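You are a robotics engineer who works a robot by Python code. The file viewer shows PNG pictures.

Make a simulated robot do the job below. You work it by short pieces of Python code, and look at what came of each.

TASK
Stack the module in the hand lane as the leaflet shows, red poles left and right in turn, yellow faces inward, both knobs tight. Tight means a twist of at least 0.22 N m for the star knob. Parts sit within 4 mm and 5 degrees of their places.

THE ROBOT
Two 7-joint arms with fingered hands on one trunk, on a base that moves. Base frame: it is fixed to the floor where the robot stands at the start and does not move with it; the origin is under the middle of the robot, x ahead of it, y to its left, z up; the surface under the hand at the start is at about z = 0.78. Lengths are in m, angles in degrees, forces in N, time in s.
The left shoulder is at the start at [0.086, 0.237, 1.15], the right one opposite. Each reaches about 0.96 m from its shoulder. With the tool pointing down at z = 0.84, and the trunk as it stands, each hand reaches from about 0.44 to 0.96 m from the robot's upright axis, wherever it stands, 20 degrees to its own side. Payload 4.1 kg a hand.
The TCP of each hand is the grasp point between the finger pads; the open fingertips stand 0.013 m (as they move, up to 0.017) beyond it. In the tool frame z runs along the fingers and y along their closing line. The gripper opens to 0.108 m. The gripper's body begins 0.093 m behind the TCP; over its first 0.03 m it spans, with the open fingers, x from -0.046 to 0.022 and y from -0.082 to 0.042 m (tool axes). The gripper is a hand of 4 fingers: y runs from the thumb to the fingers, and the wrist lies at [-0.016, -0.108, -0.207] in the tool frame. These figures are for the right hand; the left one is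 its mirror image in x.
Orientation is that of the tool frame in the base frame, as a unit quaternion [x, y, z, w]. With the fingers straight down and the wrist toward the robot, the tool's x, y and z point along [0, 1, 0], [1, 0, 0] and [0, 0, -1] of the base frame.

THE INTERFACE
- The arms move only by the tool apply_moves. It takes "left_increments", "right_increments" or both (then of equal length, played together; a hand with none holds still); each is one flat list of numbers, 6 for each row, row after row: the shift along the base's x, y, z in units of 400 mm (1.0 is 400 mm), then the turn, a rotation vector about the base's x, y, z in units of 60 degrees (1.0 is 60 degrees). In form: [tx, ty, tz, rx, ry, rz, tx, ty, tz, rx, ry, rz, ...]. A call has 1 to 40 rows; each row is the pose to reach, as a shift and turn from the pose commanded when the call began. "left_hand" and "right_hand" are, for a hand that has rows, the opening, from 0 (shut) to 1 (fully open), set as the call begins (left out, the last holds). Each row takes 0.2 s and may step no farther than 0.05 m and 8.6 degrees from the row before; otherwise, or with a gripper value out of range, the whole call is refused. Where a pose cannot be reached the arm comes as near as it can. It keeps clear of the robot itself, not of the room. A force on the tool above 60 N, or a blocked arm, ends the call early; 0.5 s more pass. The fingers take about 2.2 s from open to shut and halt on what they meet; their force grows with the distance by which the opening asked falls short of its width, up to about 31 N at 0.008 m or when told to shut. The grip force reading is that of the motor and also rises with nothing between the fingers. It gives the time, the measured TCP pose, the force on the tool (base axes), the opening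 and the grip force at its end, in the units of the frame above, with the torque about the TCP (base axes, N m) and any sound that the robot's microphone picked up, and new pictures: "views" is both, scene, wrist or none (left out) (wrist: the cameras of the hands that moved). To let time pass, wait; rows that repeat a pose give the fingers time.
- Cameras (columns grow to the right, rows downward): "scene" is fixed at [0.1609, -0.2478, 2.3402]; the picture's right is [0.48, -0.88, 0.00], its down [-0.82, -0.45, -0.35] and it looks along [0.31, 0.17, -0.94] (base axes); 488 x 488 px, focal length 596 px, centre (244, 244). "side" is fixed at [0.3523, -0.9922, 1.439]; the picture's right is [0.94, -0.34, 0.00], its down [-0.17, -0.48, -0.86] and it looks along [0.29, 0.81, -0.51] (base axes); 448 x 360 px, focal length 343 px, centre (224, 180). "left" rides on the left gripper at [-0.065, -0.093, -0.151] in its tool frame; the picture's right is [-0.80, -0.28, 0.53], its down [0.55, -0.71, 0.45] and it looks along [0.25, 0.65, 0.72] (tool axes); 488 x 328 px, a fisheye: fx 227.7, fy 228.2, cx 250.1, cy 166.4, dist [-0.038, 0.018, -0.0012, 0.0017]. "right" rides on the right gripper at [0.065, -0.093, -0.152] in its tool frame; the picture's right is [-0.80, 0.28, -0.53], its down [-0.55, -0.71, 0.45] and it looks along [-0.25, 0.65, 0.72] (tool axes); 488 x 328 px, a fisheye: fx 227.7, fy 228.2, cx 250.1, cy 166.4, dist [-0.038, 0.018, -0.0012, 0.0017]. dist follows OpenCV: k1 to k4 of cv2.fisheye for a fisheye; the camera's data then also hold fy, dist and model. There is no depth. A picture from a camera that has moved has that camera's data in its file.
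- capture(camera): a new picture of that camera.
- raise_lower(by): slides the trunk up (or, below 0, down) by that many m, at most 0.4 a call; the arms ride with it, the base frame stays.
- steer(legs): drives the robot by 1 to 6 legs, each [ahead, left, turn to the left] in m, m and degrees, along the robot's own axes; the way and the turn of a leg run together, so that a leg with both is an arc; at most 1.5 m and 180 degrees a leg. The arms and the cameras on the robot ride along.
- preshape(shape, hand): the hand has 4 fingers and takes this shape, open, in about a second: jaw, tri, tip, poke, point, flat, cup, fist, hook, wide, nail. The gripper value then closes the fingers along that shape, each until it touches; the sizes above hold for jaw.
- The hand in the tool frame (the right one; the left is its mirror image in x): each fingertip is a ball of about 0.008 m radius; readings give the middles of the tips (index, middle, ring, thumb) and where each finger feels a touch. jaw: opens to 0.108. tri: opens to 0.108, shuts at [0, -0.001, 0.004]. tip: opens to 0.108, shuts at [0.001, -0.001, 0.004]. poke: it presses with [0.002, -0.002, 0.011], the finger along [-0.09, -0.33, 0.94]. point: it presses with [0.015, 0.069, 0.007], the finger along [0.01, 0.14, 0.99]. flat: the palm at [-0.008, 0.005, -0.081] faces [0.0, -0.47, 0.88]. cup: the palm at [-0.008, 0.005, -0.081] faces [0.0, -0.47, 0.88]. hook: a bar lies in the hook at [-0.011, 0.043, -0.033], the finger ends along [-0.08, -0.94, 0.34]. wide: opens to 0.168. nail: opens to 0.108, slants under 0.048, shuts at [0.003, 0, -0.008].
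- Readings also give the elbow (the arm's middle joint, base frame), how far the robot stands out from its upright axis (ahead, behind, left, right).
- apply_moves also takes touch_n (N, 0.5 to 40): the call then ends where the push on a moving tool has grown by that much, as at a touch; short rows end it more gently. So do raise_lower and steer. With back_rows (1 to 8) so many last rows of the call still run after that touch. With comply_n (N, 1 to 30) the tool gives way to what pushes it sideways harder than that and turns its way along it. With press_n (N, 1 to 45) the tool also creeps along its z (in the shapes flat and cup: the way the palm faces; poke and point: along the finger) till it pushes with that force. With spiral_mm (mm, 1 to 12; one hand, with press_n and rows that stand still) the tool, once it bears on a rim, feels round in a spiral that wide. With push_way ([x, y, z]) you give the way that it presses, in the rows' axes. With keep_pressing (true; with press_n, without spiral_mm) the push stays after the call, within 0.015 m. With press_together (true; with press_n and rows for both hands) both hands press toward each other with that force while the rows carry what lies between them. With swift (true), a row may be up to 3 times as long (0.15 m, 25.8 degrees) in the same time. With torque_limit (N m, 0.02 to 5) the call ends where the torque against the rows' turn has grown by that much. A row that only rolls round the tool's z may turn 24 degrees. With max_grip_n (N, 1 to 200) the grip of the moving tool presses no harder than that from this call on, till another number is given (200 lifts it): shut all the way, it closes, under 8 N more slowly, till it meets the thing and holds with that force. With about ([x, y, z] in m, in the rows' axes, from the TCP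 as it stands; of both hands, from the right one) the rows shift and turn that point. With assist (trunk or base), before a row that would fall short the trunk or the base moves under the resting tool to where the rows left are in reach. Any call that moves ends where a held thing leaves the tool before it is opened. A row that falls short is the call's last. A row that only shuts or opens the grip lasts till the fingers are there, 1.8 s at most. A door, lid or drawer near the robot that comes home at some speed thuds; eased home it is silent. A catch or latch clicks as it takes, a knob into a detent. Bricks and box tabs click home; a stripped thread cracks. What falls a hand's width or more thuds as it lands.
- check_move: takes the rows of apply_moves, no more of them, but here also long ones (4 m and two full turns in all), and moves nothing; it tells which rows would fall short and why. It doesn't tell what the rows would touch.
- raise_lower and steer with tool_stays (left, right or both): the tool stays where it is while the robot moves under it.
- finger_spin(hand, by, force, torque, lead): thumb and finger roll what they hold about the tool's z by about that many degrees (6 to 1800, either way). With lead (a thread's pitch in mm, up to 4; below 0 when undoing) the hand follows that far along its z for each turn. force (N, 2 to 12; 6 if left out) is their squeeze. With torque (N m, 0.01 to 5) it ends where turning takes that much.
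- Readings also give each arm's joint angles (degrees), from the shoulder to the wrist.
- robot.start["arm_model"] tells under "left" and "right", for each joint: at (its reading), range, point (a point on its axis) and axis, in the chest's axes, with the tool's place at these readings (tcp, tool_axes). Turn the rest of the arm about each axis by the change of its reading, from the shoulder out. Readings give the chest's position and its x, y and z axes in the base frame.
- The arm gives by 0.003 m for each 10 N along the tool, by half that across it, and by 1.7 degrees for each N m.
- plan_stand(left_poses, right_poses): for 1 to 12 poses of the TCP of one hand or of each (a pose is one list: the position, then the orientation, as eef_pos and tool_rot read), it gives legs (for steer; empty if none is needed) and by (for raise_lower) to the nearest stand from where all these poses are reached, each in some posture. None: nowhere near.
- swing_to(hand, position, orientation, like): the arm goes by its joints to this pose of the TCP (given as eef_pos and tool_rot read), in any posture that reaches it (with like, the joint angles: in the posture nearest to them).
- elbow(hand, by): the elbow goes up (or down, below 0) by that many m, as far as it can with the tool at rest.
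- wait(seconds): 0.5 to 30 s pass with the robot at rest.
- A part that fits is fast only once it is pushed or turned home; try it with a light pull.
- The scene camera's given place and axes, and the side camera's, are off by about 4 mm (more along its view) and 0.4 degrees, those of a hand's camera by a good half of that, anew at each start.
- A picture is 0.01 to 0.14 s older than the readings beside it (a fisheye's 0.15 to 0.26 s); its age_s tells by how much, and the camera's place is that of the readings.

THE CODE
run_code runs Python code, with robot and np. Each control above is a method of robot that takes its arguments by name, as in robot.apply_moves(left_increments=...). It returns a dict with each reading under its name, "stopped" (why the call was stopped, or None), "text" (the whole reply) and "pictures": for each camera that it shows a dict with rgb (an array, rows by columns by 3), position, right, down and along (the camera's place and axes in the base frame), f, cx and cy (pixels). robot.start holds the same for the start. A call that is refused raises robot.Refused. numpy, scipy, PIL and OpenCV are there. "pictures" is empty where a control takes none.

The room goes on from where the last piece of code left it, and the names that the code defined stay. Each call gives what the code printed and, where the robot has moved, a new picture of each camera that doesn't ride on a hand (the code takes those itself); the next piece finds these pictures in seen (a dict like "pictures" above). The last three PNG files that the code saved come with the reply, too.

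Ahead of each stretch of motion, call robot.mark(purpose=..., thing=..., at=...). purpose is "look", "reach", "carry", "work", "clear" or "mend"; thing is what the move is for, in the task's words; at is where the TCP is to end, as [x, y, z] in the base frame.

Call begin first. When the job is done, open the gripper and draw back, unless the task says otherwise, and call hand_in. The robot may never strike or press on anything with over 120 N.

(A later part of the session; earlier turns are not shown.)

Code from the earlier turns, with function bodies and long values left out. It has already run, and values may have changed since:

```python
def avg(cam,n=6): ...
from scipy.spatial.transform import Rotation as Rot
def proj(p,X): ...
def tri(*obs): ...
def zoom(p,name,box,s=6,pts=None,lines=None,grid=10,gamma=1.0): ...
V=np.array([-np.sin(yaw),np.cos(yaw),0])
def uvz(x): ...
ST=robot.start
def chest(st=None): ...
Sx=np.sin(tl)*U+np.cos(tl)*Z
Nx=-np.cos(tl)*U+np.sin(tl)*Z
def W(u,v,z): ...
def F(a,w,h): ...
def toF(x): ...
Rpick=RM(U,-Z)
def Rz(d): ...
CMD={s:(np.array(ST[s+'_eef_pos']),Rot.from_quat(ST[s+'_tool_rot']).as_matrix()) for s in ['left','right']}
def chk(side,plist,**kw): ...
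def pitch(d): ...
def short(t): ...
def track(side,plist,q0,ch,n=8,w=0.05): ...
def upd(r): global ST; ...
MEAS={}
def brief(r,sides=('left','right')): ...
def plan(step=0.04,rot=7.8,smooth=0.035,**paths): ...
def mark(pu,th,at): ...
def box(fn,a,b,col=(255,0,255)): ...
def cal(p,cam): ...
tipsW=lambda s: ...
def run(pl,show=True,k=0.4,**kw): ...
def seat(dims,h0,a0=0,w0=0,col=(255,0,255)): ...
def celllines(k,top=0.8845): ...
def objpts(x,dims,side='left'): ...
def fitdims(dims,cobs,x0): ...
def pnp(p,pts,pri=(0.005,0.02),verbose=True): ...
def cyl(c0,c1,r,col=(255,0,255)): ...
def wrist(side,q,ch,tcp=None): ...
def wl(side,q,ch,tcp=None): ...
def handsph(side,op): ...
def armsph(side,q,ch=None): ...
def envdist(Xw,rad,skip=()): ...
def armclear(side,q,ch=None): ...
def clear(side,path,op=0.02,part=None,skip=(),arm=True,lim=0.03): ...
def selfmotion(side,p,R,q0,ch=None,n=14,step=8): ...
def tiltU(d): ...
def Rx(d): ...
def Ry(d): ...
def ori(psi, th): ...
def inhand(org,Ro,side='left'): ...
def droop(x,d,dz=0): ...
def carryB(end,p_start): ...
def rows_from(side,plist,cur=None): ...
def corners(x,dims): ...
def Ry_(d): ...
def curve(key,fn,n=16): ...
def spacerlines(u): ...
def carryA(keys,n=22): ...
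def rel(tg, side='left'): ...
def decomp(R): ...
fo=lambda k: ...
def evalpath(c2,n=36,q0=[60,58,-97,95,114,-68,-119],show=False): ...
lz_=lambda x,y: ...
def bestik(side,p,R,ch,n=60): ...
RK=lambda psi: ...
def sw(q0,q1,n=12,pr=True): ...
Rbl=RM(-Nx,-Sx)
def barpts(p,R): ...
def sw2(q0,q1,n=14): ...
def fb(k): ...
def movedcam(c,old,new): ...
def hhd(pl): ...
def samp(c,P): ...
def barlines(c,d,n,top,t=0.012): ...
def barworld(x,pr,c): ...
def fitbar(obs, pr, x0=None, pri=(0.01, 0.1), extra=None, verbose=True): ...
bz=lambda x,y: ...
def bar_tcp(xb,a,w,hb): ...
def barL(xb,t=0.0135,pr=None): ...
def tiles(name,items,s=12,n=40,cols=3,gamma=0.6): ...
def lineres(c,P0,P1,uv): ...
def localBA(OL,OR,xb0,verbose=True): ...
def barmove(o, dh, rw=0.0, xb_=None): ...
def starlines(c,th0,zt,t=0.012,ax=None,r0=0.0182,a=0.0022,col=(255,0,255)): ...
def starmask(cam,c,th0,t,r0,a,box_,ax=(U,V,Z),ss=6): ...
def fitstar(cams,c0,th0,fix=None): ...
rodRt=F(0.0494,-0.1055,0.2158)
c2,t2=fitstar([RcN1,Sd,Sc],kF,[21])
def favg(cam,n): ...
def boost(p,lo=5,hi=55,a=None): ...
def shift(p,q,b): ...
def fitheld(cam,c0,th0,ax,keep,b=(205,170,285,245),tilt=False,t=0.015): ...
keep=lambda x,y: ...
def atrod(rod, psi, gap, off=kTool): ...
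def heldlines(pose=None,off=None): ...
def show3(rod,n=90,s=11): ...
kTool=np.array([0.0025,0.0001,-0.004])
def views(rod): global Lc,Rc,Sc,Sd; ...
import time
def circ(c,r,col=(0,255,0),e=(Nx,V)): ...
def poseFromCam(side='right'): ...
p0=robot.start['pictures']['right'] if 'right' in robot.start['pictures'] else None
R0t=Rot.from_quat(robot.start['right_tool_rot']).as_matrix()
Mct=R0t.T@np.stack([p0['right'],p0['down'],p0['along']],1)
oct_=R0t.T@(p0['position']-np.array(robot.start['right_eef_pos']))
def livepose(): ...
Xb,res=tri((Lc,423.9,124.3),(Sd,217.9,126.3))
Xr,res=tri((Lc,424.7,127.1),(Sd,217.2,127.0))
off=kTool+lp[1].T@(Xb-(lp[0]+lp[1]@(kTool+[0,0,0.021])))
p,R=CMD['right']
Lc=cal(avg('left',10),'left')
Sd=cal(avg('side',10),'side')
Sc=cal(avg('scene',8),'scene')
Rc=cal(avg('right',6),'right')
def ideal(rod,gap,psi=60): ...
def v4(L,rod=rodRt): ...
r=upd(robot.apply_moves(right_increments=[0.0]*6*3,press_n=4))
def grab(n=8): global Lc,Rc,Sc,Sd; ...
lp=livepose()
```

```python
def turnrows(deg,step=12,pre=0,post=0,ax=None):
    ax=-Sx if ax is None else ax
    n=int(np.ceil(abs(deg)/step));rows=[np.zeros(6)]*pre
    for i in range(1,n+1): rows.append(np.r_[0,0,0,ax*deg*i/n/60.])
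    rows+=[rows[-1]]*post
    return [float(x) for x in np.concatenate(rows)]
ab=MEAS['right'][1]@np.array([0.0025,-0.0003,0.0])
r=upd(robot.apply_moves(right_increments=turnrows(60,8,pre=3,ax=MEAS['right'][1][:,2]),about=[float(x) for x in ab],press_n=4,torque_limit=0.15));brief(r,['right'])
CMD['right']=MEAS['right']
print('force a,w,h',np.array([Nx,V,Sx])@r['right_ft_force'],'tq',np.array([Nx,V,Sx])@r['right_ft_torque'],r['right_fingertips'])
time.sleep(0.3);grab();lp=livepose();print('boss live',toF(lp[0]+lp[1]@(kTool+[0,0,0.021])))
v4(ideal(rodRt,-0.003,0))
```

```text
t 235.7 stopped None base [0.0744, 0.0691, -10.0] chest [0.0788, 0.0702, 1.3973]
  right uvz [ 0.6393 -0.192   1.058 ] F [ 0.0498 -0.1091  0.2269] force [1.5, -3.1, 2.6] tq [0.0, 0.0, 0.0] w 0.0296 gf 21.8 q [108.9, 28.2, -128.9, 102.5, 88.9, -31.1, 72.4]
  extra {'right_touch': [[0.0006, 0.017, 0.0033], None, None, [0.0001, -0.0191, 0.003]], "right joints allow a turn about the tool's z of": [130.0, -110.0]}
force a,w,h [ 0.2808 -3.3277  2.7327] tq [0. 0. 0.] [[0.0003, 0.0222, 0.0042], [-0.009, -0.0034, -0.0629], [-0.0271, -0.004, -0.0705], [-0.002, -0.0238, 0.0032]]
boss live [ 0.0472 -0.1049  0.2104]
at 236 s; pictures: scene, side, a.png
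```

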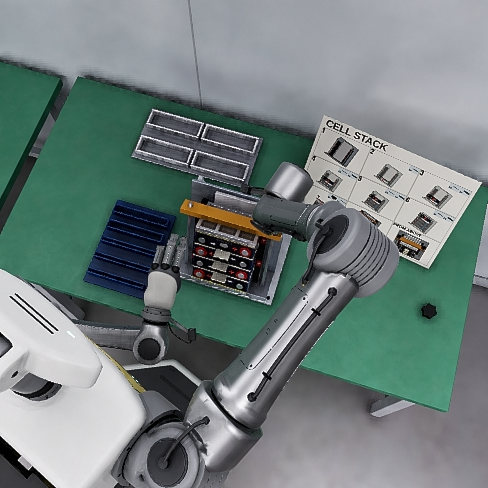

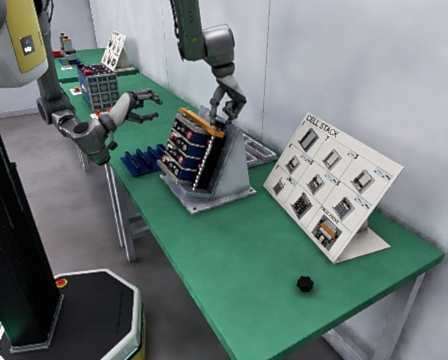

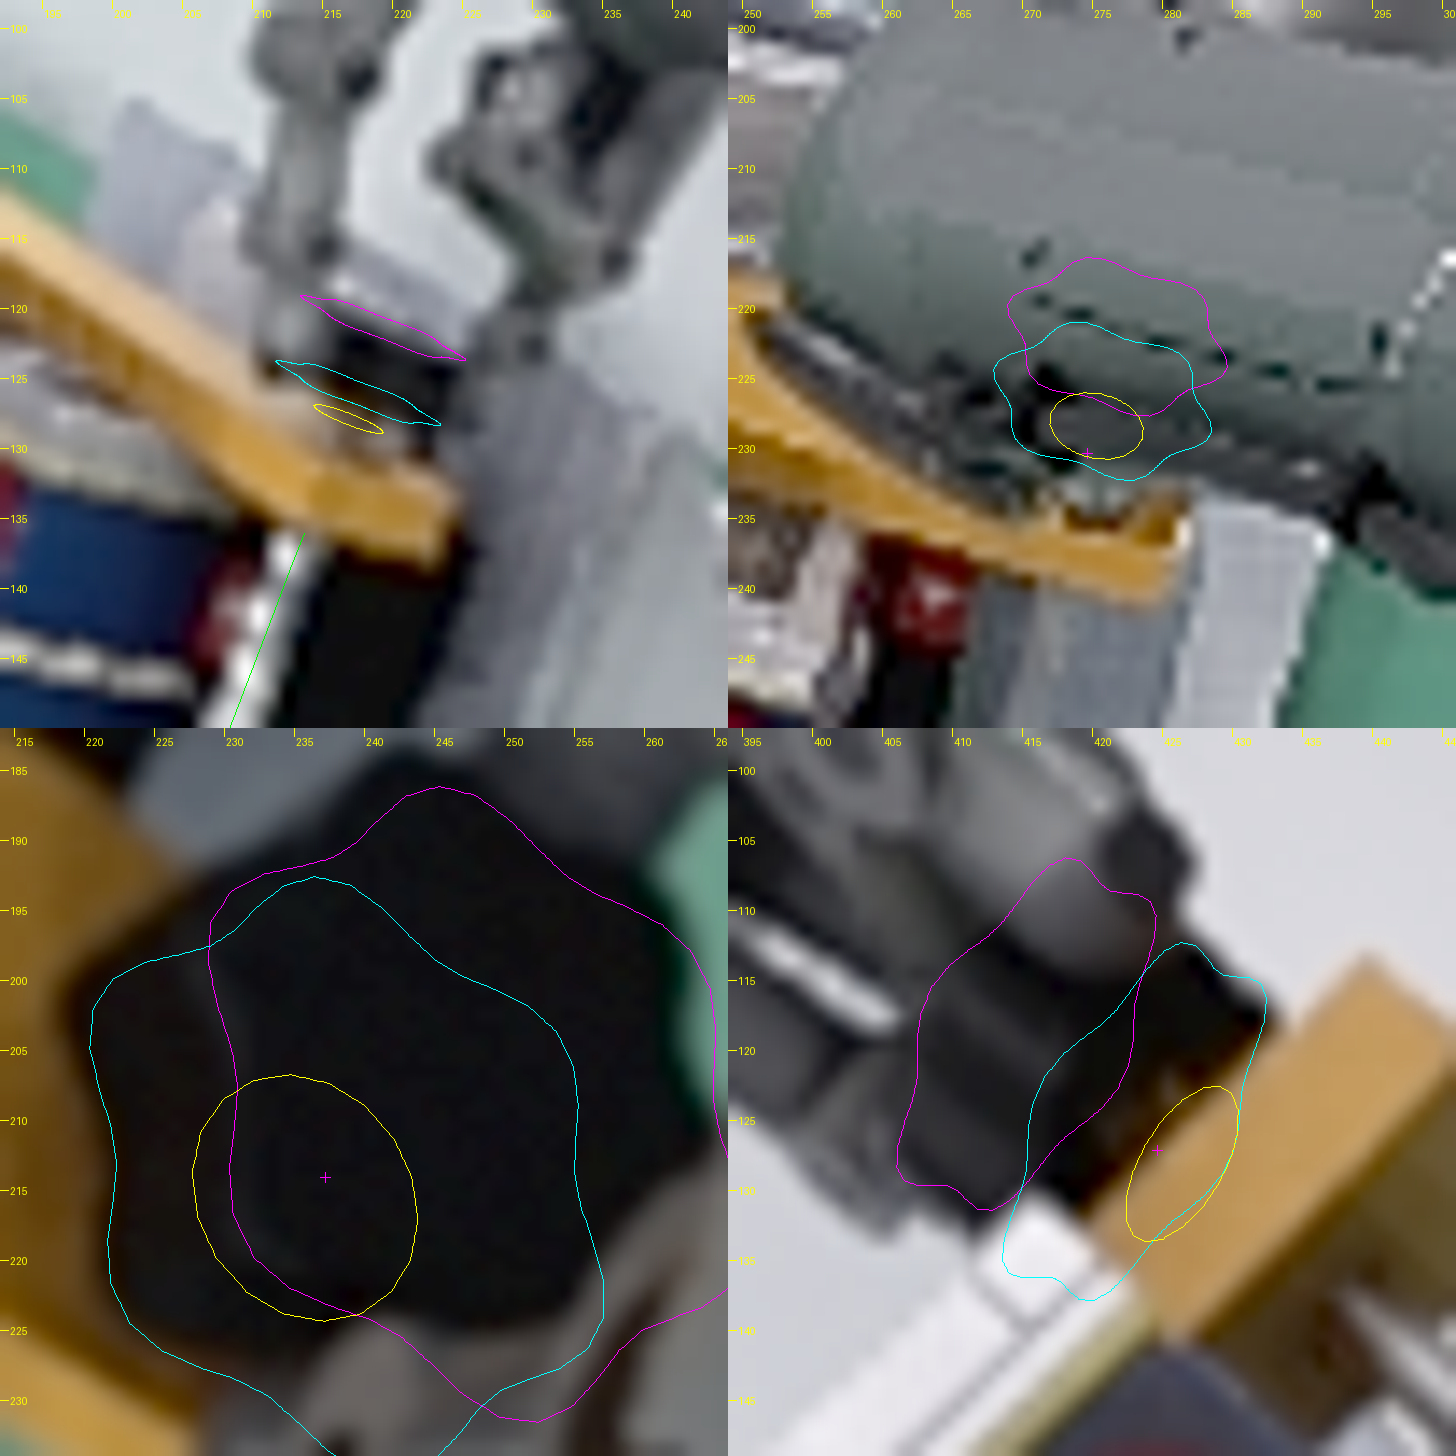

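```python
B3=np.array([Nx,V,Sx])
def nudge(da=0,dw=0,dh=0,n=1,hold=0,deg=0,**kw):
    d=(Nx*da+V*dw+Sx*dh)*0.001
    rows=[np.r_[d*i/n/0.4,-Sx*deg*i/n/60.] for i in range(1,n+1)];rows+=[rows[-1]]*hold
    r=upd(robot.apply_moves(right_increments=[float(x) for x in np.concatenate(rows)],**kw));CMD['right']=MEAS['right'];rep(r);return r
def rep(r):
    print('t',r['time_s'],'stopped',r['stopped'],'F',toF(r['right_eef_pos']),'f(a,w,h)',(B3@r.get('right_mean force',r['right_ft_force'])).round(1),'tq',(B3@r['right_ft_torque']).round(2),'w',r['right_gripper_width'],'gf',r['right_grip_force'],'psi',round(float(np.degrees(Rot.from_matrix(MEAS['right'][1]@Rbl.T).as_rotvec())@Sx),1))
    print('  tips',r['right_fingertips'][0],r['right_fingertips'][3],'touch',r.get('right_touch'))
    ex={k:r[k] for k in r if k not in robot.start and 'mean force' not in k and 'touch' not in k}
    print('  ',ex)
r=nudge(0,-1.0,2.3,n=2,hold=2)
L0=Lc;Lc=cal(avg('left',8),'left')
tiles('a.png',[(L0,420,120),(Lc,420,120)],s=14,n=52,cols=2,gamma=0.5)
```

```text
t 237.0 stopped None F [ 0.0489 -0.1088  0.2268] f(a,w,h) [-1.  -2.3 -1.2] tq [ 0.04 -0.11  0.03] w 0.0292 gf 21.2 psi 0.2
  tips [0.0003, 0.0222, 0.0042] [-0.0003, -0.0237, 0.0024] touch [[0.0014, 0.0168, 0.004], None, None, [-0.0004, -0.0186, 0.0022]]
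   {"right joints allow a turn about the tool's z of": [130.0, -110.0]}
at 237 s; pictures: scene, side, a.png
```

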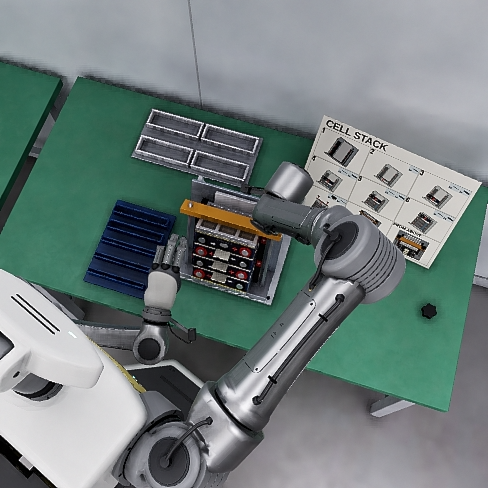

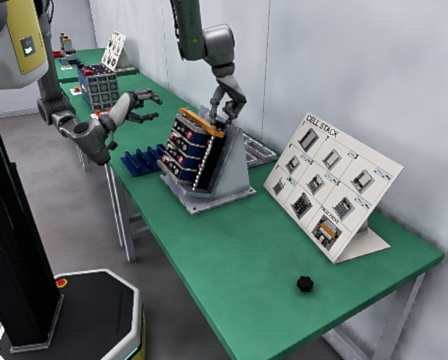

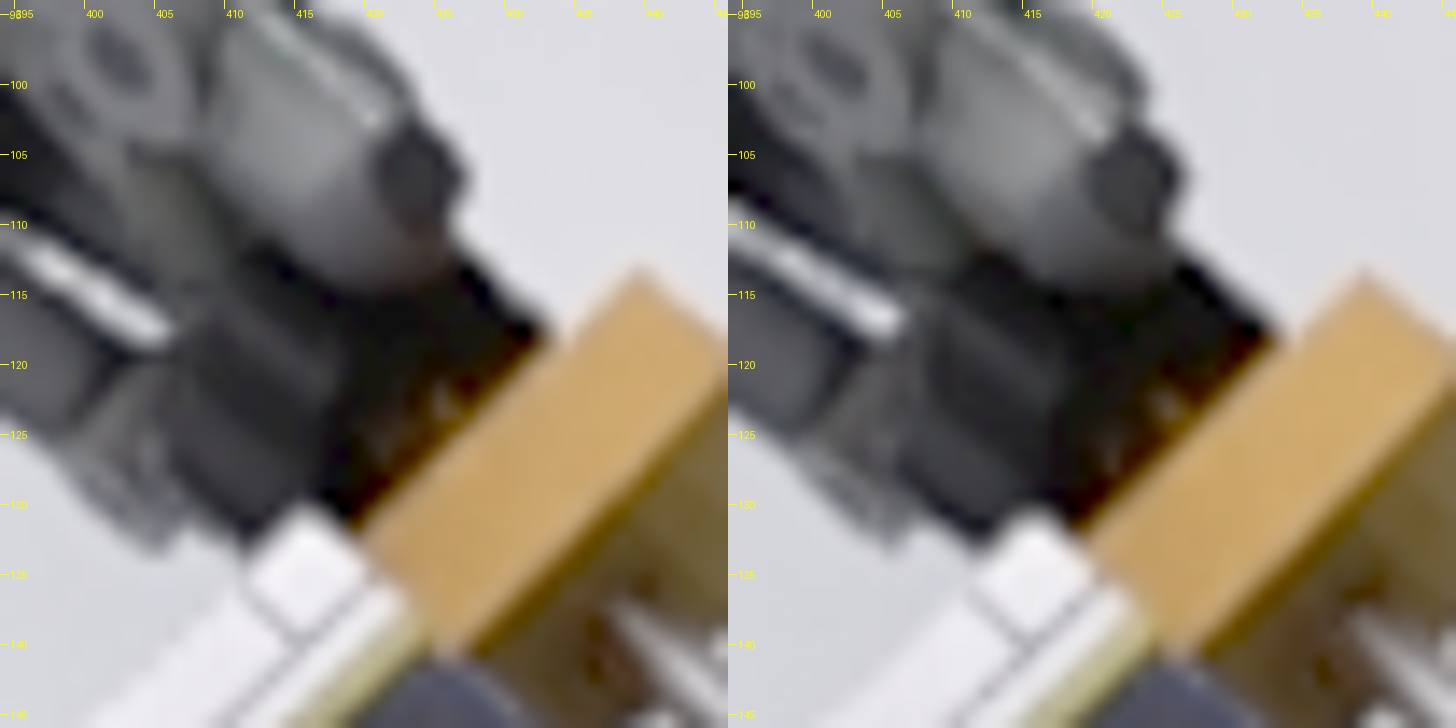

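```python
r=nudge(0,2.3,-0.8,n=2,hold=0,right_hand=0.37)
L1=Lc;time.sleep(0.3);grab(6)
pm,Rm=livepose();print(toF(pm))
tiles('a.png',[(Lc,420,120),(Rc,240,208,dict(pts=list(tipsW('right')[[0,3]])))],s=12,n=64,cols=2,gamma=0.5)
```

```text
t 237.9 stopped None F [ 0.0488 -0.1058  0.2278] f(a,w,h) [-0.4 -0.4  0.4] tq [ 0.02 -0.03  0.01] w 0.0381 gf 0.1 psi 0.2
  tips [0.0, 0.0257, 0.0039] [-0.0022, -0.0281, 0.0026] touch None
   {"right joints allow a turn about the tool's z of": [130.0, -110.0]}
[ 0.0496 -0.1054  0.2282]
at 238 s; pictures: scene, side, a.png
```

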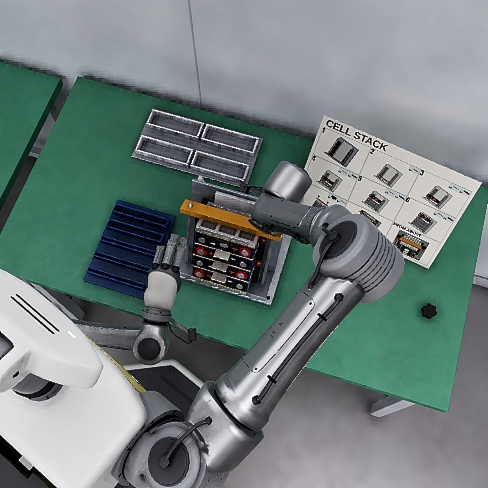

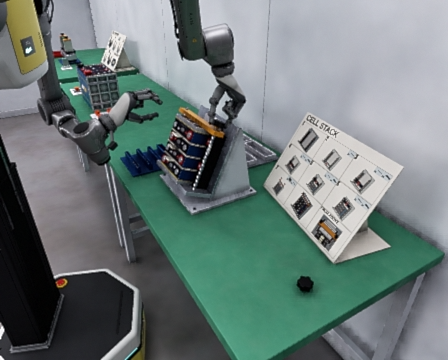

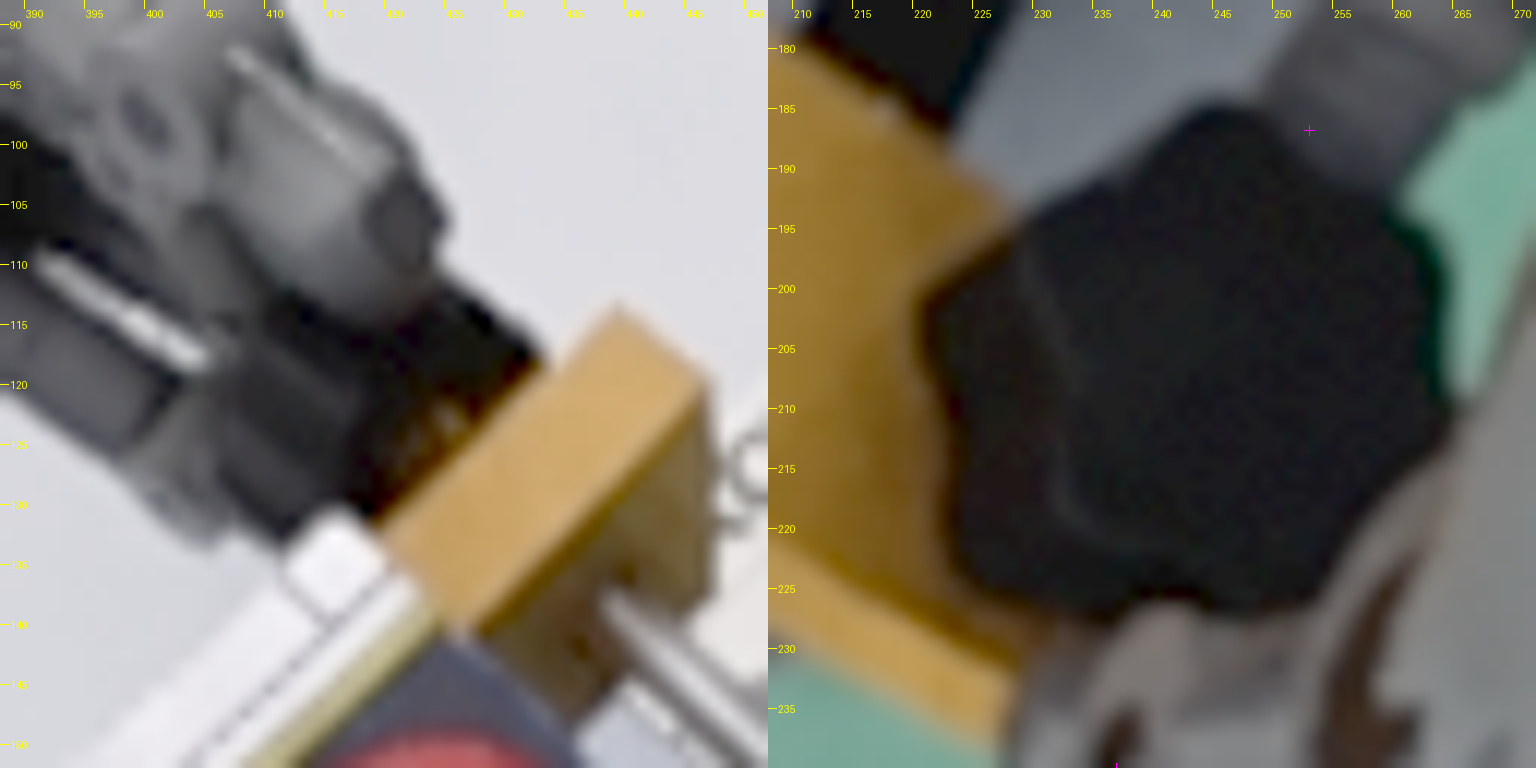

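```python
Lref=cal(avg('left',12),'left');Sdref=cal(avg('side',12),'side');Rref=Rc
r=upd(robot.finger_spin(hand='right',by=720,lead=1.25,torque=0.08));CMD['right']=MEAS['right'];rep(r);print(r['text'][:400])
time.sleep(0.3);grab(10)
def cmp2():
    tiles('a.png',[(Lref,425,122),(Lc,425,122),(Rc,240,208),(Sdref,217,126),(Sd,217,126),(Lc,300,238)],s=10,n=56,cols=3,gamma=0.5)
    print('bar left end',shift(Lref,Lc,(278,222,312,260)),'right end',shift(Lref,Lc,(434,108,452,140)),'ref',shift(Lref,Lc,(330,250,375,298)))
cmp2()
```

```text
t 291.8 stopped None F [ 0.0491 -0.1035  0.228 ] f(a,w,h) [-0.3 -0.1 -0.1] tq [ 0.02 -0.01  0.  ] w 0.0473 gf 0.0 psi 0.3
  tips [-0.001, 0.0316, 0.0039] [-0.0035, -0.0306, 0.0024] touch None
   {'fingers rolled': 720.0, 'strokes': 6}
time_s: 291.8
left_eef_pos: [0.5066, 0.1053, 1.0676]
left_tool_rot: [0.482, 0.636, 0.501, 0.335]
left_ft_force: [-0.6, 0.2, -0.4]
left_mean force: [0.08, 0.0, -0.13]
left_ft_torque: [-0.01, -0.02, 0.01]
left_gripper_width: 0.0275
left_grip_force: 0.0
left_shape: tri
left_fingertips: [[-0.0088, 0.0207, 0.0038], [0.0095, 0.0206, 0.0035], [0.0275, -0.0081, -0.0598], [0.0016, -0.0223, 0.0028]]
left_jo
bar left end (array([ 0.2 , -0.25], dtype=float32), 0.988) right end (array([ 0.13, -0.11], dtype=float32), 0.991) ref (array([ 0.35, -0.28], dtype=float32), 0.987)
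at 292 s; pictures: scene, side, a.png
```

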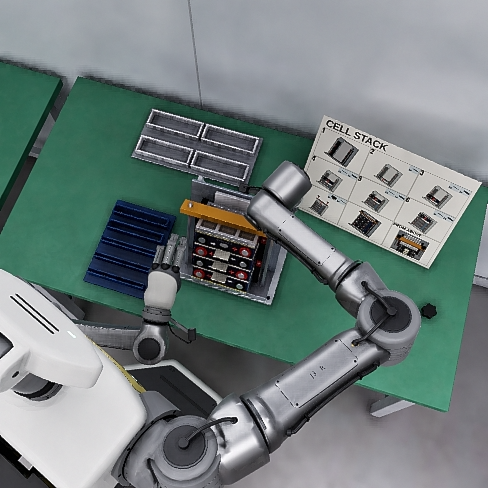

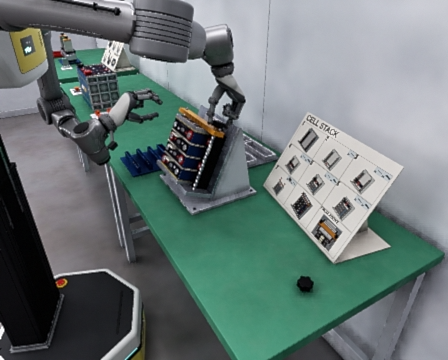

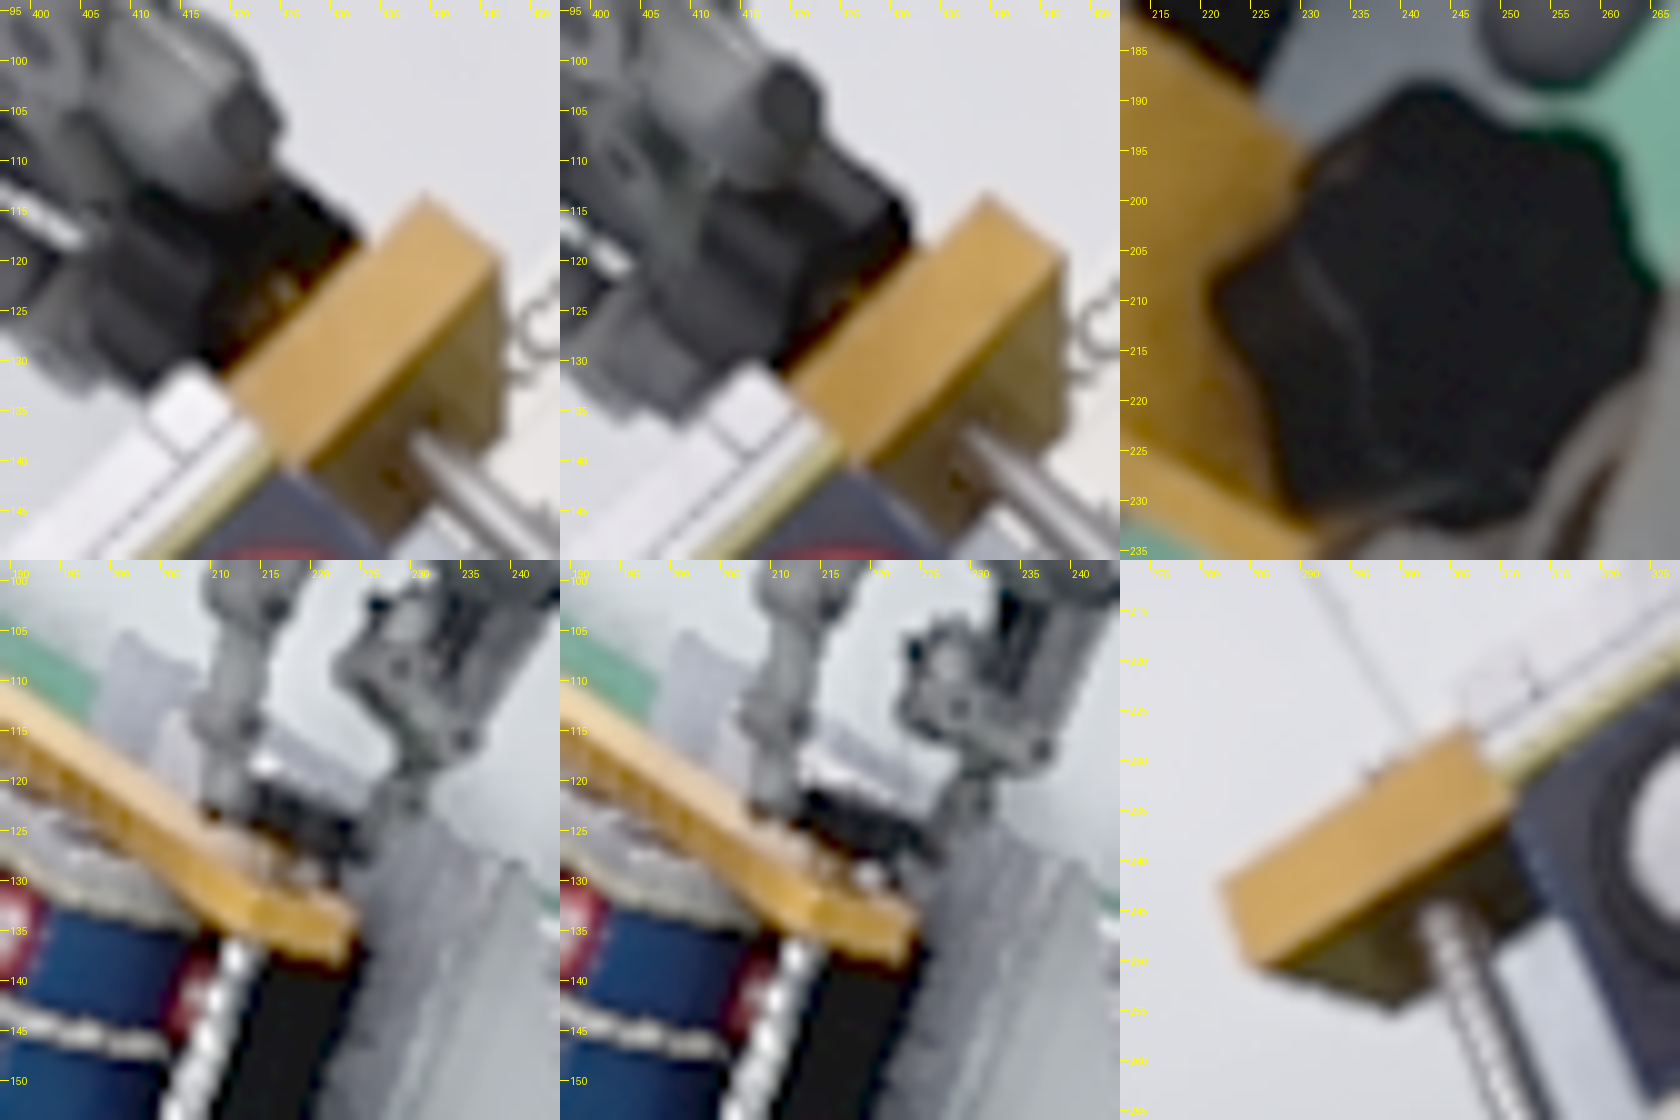

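```python
print(ST['right_joint angles'],ST['right_elbow'],r['text'][-500:])
def klines(rod,top,th):  # top: h of the knob's top face
    c=rod+Sx*(top-toF(rod)[2]);L=starlines(c,th,0,t=0.015,ax=(V,Nx,Sx),r0=0.0174,a=0.0015)
    return L+circ(c-Sx*0.021,0.008,(255,255,0))
L=klines(rodRt,0.2300,10)
grab(12)
tiles('a.png',[(Sd,217,126,dict(lines=L+box(F,(0.031,-0.126,0.192),(0.067,0.126,0.2055),(0,255,0)))),(Sd,217,126),(Rc,240,208,dict(lines=L)),(Lc,420,122,dict(lines=L))],s=14,n=52,cols=2,gamma=0.55)
```

```text
[76.2, 36.8, -83.9, 102.3, 68.9, -71.2, 63.2] [0.4581, -0.3574, 1.3607] 316, 0.0039], [-0.0102, -0.0038, -0.0511], [-0.0267, -0.0082, -0.0597], [-0.0035, -0.0306, 0.0024]]
right_joint angles: [76.2, 36.8, -83.9, 102.3, 68.9, -71.2, 63.2]
right_elbow: [0.4581, -0.3574, 1.3607]
trunk travel left (down, up): [-0.902, 0.038]
robot x, y, heading: [0.0745, 0.0692, -10.0]
stands out: [0.689, 0.289, 0.381, 0.422]
chest position: [0.0796, 0.0685, 1.398]
chest axes: [[0.9852, -0.1714, -0.0033], [0.1714, 0.9852, 0.0005], [0.0031, -0.0011, 1.0]]
fingers rolled: 720.0
strokes: 6
at 292 s; pictures: a.png
```

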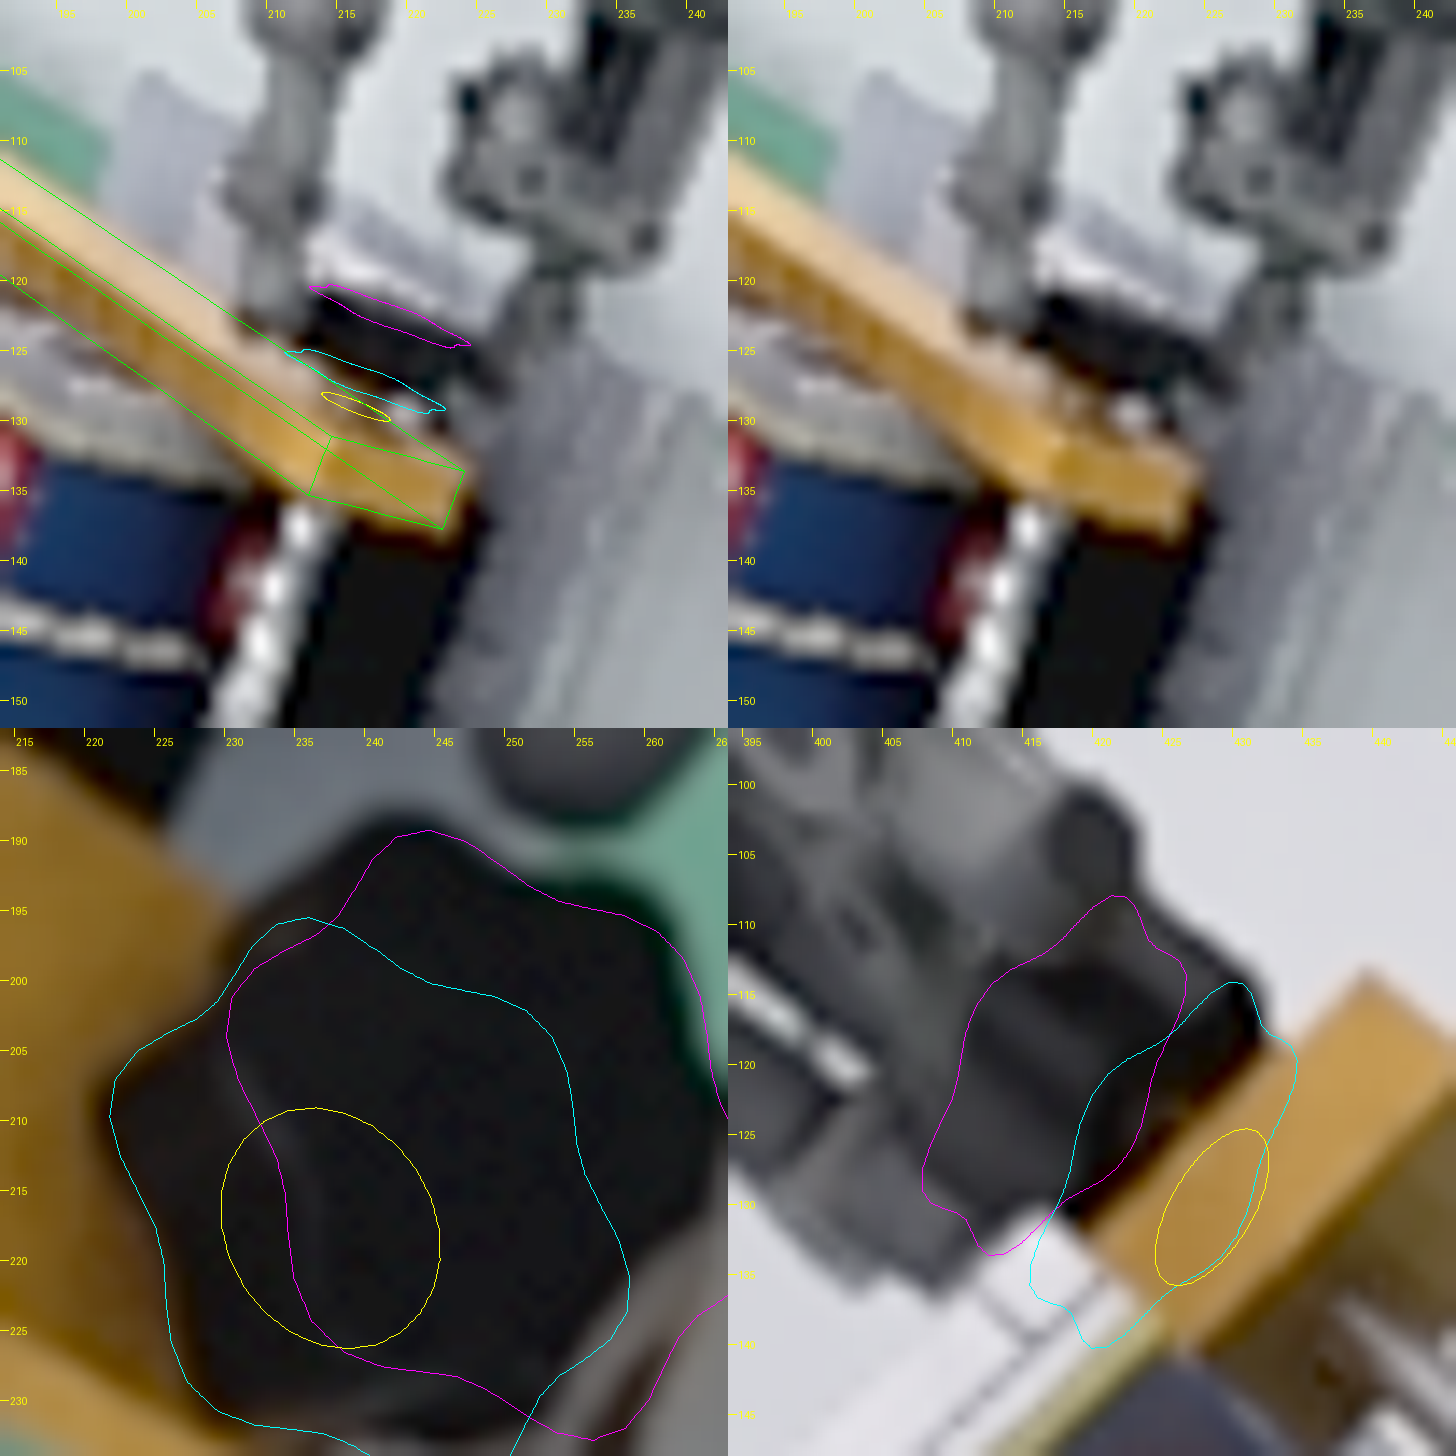

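```python
r=nudge(0,-0.3,-4.0,n=1)
Lref2=Lc;Sdref2=Sd;Rref2=cal(avg('right',6),'right')
r=upd(robot.finger_spin(hand='right',by=720,lead=1.25,torque=0.08));CMD['right']=MEAS['right'];rep(r);print(r['right_joint angles'])
time.sleep(0.3);grab(12)
print('bar left end',shift(Lref,Lc,(278,222,312,260)),'right end',shift(Lref,Lc,(434,108,452,140)),'ref',shift(Lref,Lc,(330,250,375,298)))
L=klines(rodRt,0.2275,10)
tiles('a.png',[(Sd,217,126,dict(lines=L+box(F,(0.031,-0.126,0.192),(0.067,0.126,0.2055),(0,255,0)))),(Sd,217,126),(Rref2,240,208),(Lc,420,122,dict(lines=L)),(Lc,420,122),(Rc,240,208)],s=11,n=52,cols=3,gamma=0.55)
```

```text
t 292.4 stopped None F [ 0.049  -0.1042  0.2235] f(a,w,h) [ 0.2 -0.7 -0.2] tq [-0.02  0.01 -0.02] w 0.0473 gf 0.0 psi 0.4
  tips [-0.001, 0.0316, 0.0039] [-0.0035, -0.0306, 0.0024] touch None
   {"right joints allow a turn about the tool's z of": [120.0, -110.0]}
t 347.0 stopped None F [ 0.0489 -0.104   0.2207] f(a,w,h) [-0.1 -0.1  0.1] tq [ 0.03 -0.03 -0.  ] w 0.0439 gf 0.0 psi 0.1
  tips [0.0001, 0.0304, 0.0052] [-0.0035, -0.0306, 0.0024] touch None
   {'fingers rolled': 720.0, 'strokes': 6}
[70.1, 35.6, -76.8, 101.7, 65.6, -76.6, 60.8]
bar left end (array([ 0.  , -0.02], dtype=float32), 0.999) right end (array([-0.07, -0.06], dtype=float32), 0.988) ref (array([0.  , 0.03], dtype=float32), 0.996)
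at 347 s; pictures: scene, side, a.png
```

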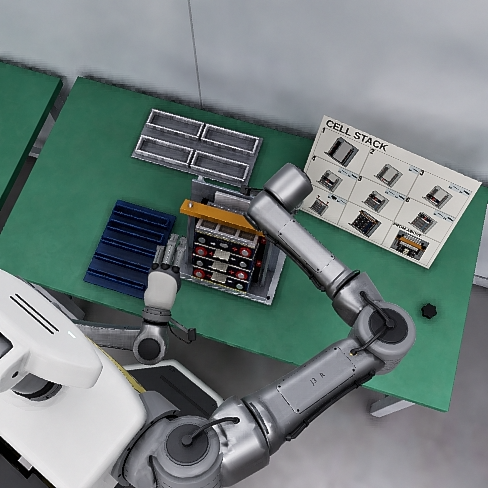

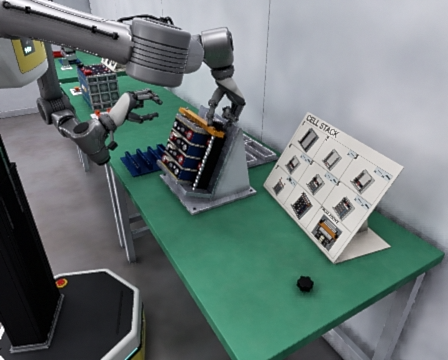

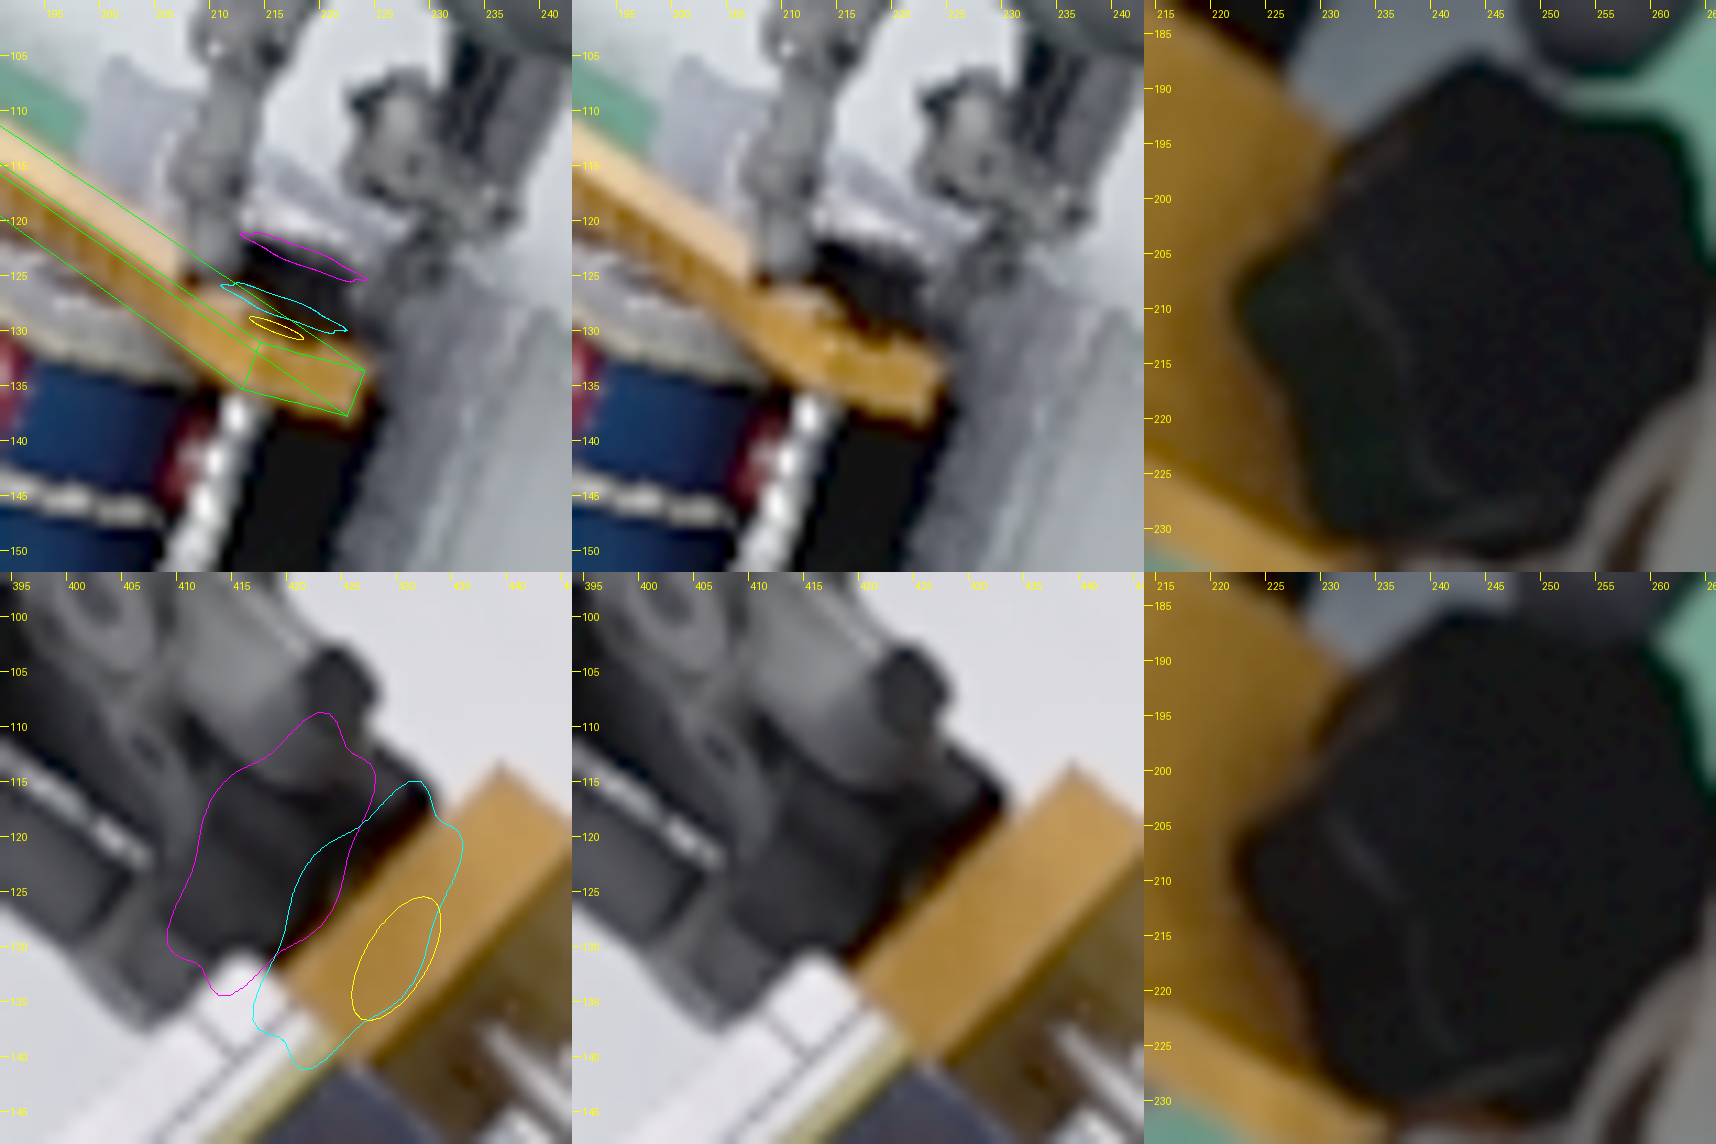

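```python
def fk2(k): return W(*k[:3]),pitch(-k[4])@Rz(k[3])@Rpick
s0=uvz(CMD['right'][0]);s1=uvz(CMD['right'][0]+Sx*0.045+Nx*0.002);kf=uvz(c2)
keys=[list(s1)+[0,24.7,0],[s1[0]-0.012,s1[1]-0.07,s1[2]+0.025,-8,21,0],[0.615,-0.41,1.06,-32,11,0],[0.622,-0.585,0.95,-62,2,0],[kf[0],kf[1],0.855,-68.5,0,0]]
pathUp=[(W(*s1),CMD['right'][1])]
pathF=curve(keys,fk2,16)
print(clear('right',pathUp+pathF,0.05,lim=0.06))
for t in track('right',pathUp+pathF[1::2]+[(W(kf[0],kf[1],0.798),pathF[-1][1])],ST['right_joint angles'],chest(),n=3): print(t)
print(short(chk('right',pathUp+pathF+[(W(kf[0],kf[1],0.798),pathF[-1][1])])))
```

```text
{'hand-back': (9.3, 0.0), 'hand-white': (29.3, 0.0), 'hand-gR': (17.7, 0.0), 'hand-rodR': (21.0, 0.0), 'hand-stack': (24.1, 0.0), 'hand-gusR2': (36.2, 0.0), 'hand-gusR3': (8.5, 0.0), 'hand-leaf': (52.0, 0.0), 'hand-barS': (10.5, 0.0), 'q_end': [50.0, 41.0, -82.0, 53.0, 35.0, -51.0, 101.0], 'minmargin': 34}
(array([ 74.,  35., -75.,  99.,  70., -78.,  59.]), 37, np.float64(0.0), array([ 0.39, -0.43,  1.35]))
(array([ 76.,  39., -75., 103.,  70., -79.,  61.]), 36, np.float64(0.0), array([ 0.37, -0.45,  1.37]))
(array([ 75.,  45., -76., 106.,  67., -79.,  65.]), 36, np.float64(0.0), array([ 0.35, -0.48,  1.38]))
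(array([ 71.,  52., -78., 110.,  58., -77.,  73.]), 34, np.float64(0.0), array([ 0.31, -0.51,  1.37]))
(array([ 64.,  57., -80., 108.,  47., -75.,  83.]), 34, np.float64(0.0), array([ 0.27, -0.53,  1.35]))
(array([ 58.,  57., -80.,  97.,  39., -70.,  93.]), 39, np.float64(0.0), array([ 0.24, -0.54,  1.32]))
(array([ 54.,  53., -80.,  80.,  36., -64., 100.]), 47, np.float64(0.0), array([ 0.25, -0.52,  1.28]))
(array([ 51.,  48., -81.,  67.,  35., -58., 101.]), 53, np.float64(0.0), array([ 0.26, -0.5 ,  1.25]))
(array([ 50.,  41., -82.,  53.,  35., -51., 101.]), 51, np.float64(0.0), array([ 0.28, -0.47,  1.22]))
(array([ 49.,  30., -84.,  32.,  38., -40.,  97.]), 30, np.float64(0.0), array([ 0.31, -0.42,  1.18]))
every row is in reach
at 347 s; pictures: scene, side
```

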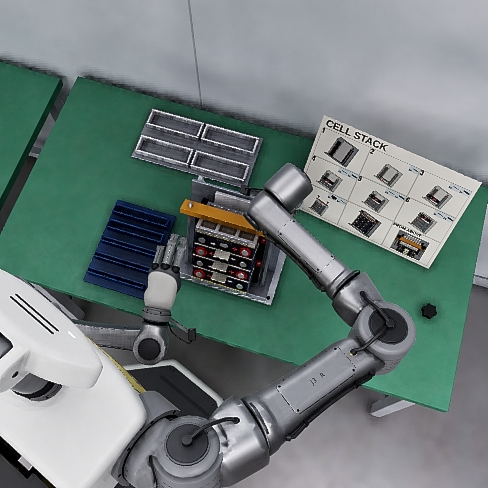

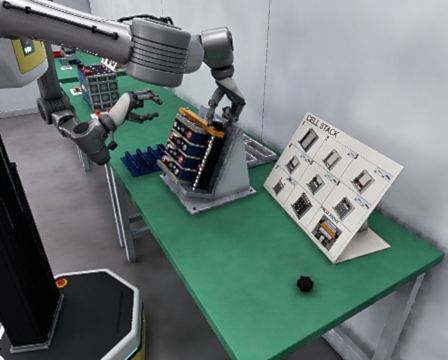

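```python
pl=plan(right=pathUp+pathF,step=0.04,smooth=0.02)
print(len(pl['right']),[toF(p).round(3).tolist() for p,R in pl['right'][:4]])
mark('reach','second star knob',W(kf[0],kf[1],0.798))
r=run(pl,right_hand=0.48);print(r['right_fingertips'])
time.sleep(0.3);grab(8);RcF1=Rc
L=starlines(c2,20.7,0.8,t=0.015,r0=0.0174,a=0.0015)
u,v=proj(Rc,c2)[0]
zoom(Rc,'a.png',(int(u)-45,int(v)-50,int(u)+55,int(v)+50),10,gamma=0.5,lines=L,pts=list(tipsW('right')[[0,3]]))
Lk=klines(rodRt,0.2272,10)
tiles('b.png',[(Sd,217,126,dict(lines=Lk+box(F,(0.031,-0.126,0.192),(0.067,0.126,0.2055),(0,255,0)))),(Sd,217,126),(Sc,275,226),(Lc,420,122,dict(lines=Lk)),(Lc,420,122),(Sd,*proj(Sd,c2)[0],dict(lines=L,pts=list(tipsW('right')[[0,3]])))],s=11,n=52,cols=3,gamma=0.55)
```

```text
17 [[0.05, -0.104, 0.234], [0.054, -0.109, 0.263], [0.065, -0.14, 0.282], [0.073, -0.178, 0.281]]
t 351.6 stopped None base [0.0745, 0.0692, -10.0] chest [0.0784, 0.0688, 1.3948]
  right uvz [ 0.6315 -0.6299  0.8543] F [-0.0282 -0.547   0.0385] force [-0.7, -0.3, -0.3] tq [0.01, 0.05, 0.03] w 0.0496 gf 0.0 q [48.0, 40.9, -76.2, 54.0, 32.0, -53.0, 98.9]
  extra {"right joints allow a turn about the tool's z of": [30.0, -50.0]}
  err right [ 1.3  1.  -0.7] [ 0.   0.  -0.1]
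[[-0.0007, 0.0332, 0.0045], [-0.0089, -0.0039, -0.0515], [-0.0267, -0.0082, -0.0597], [-0.0028, -0.0338, 0.0031]]
at 352 s; pictures: scene, side, a.png, b.png
```

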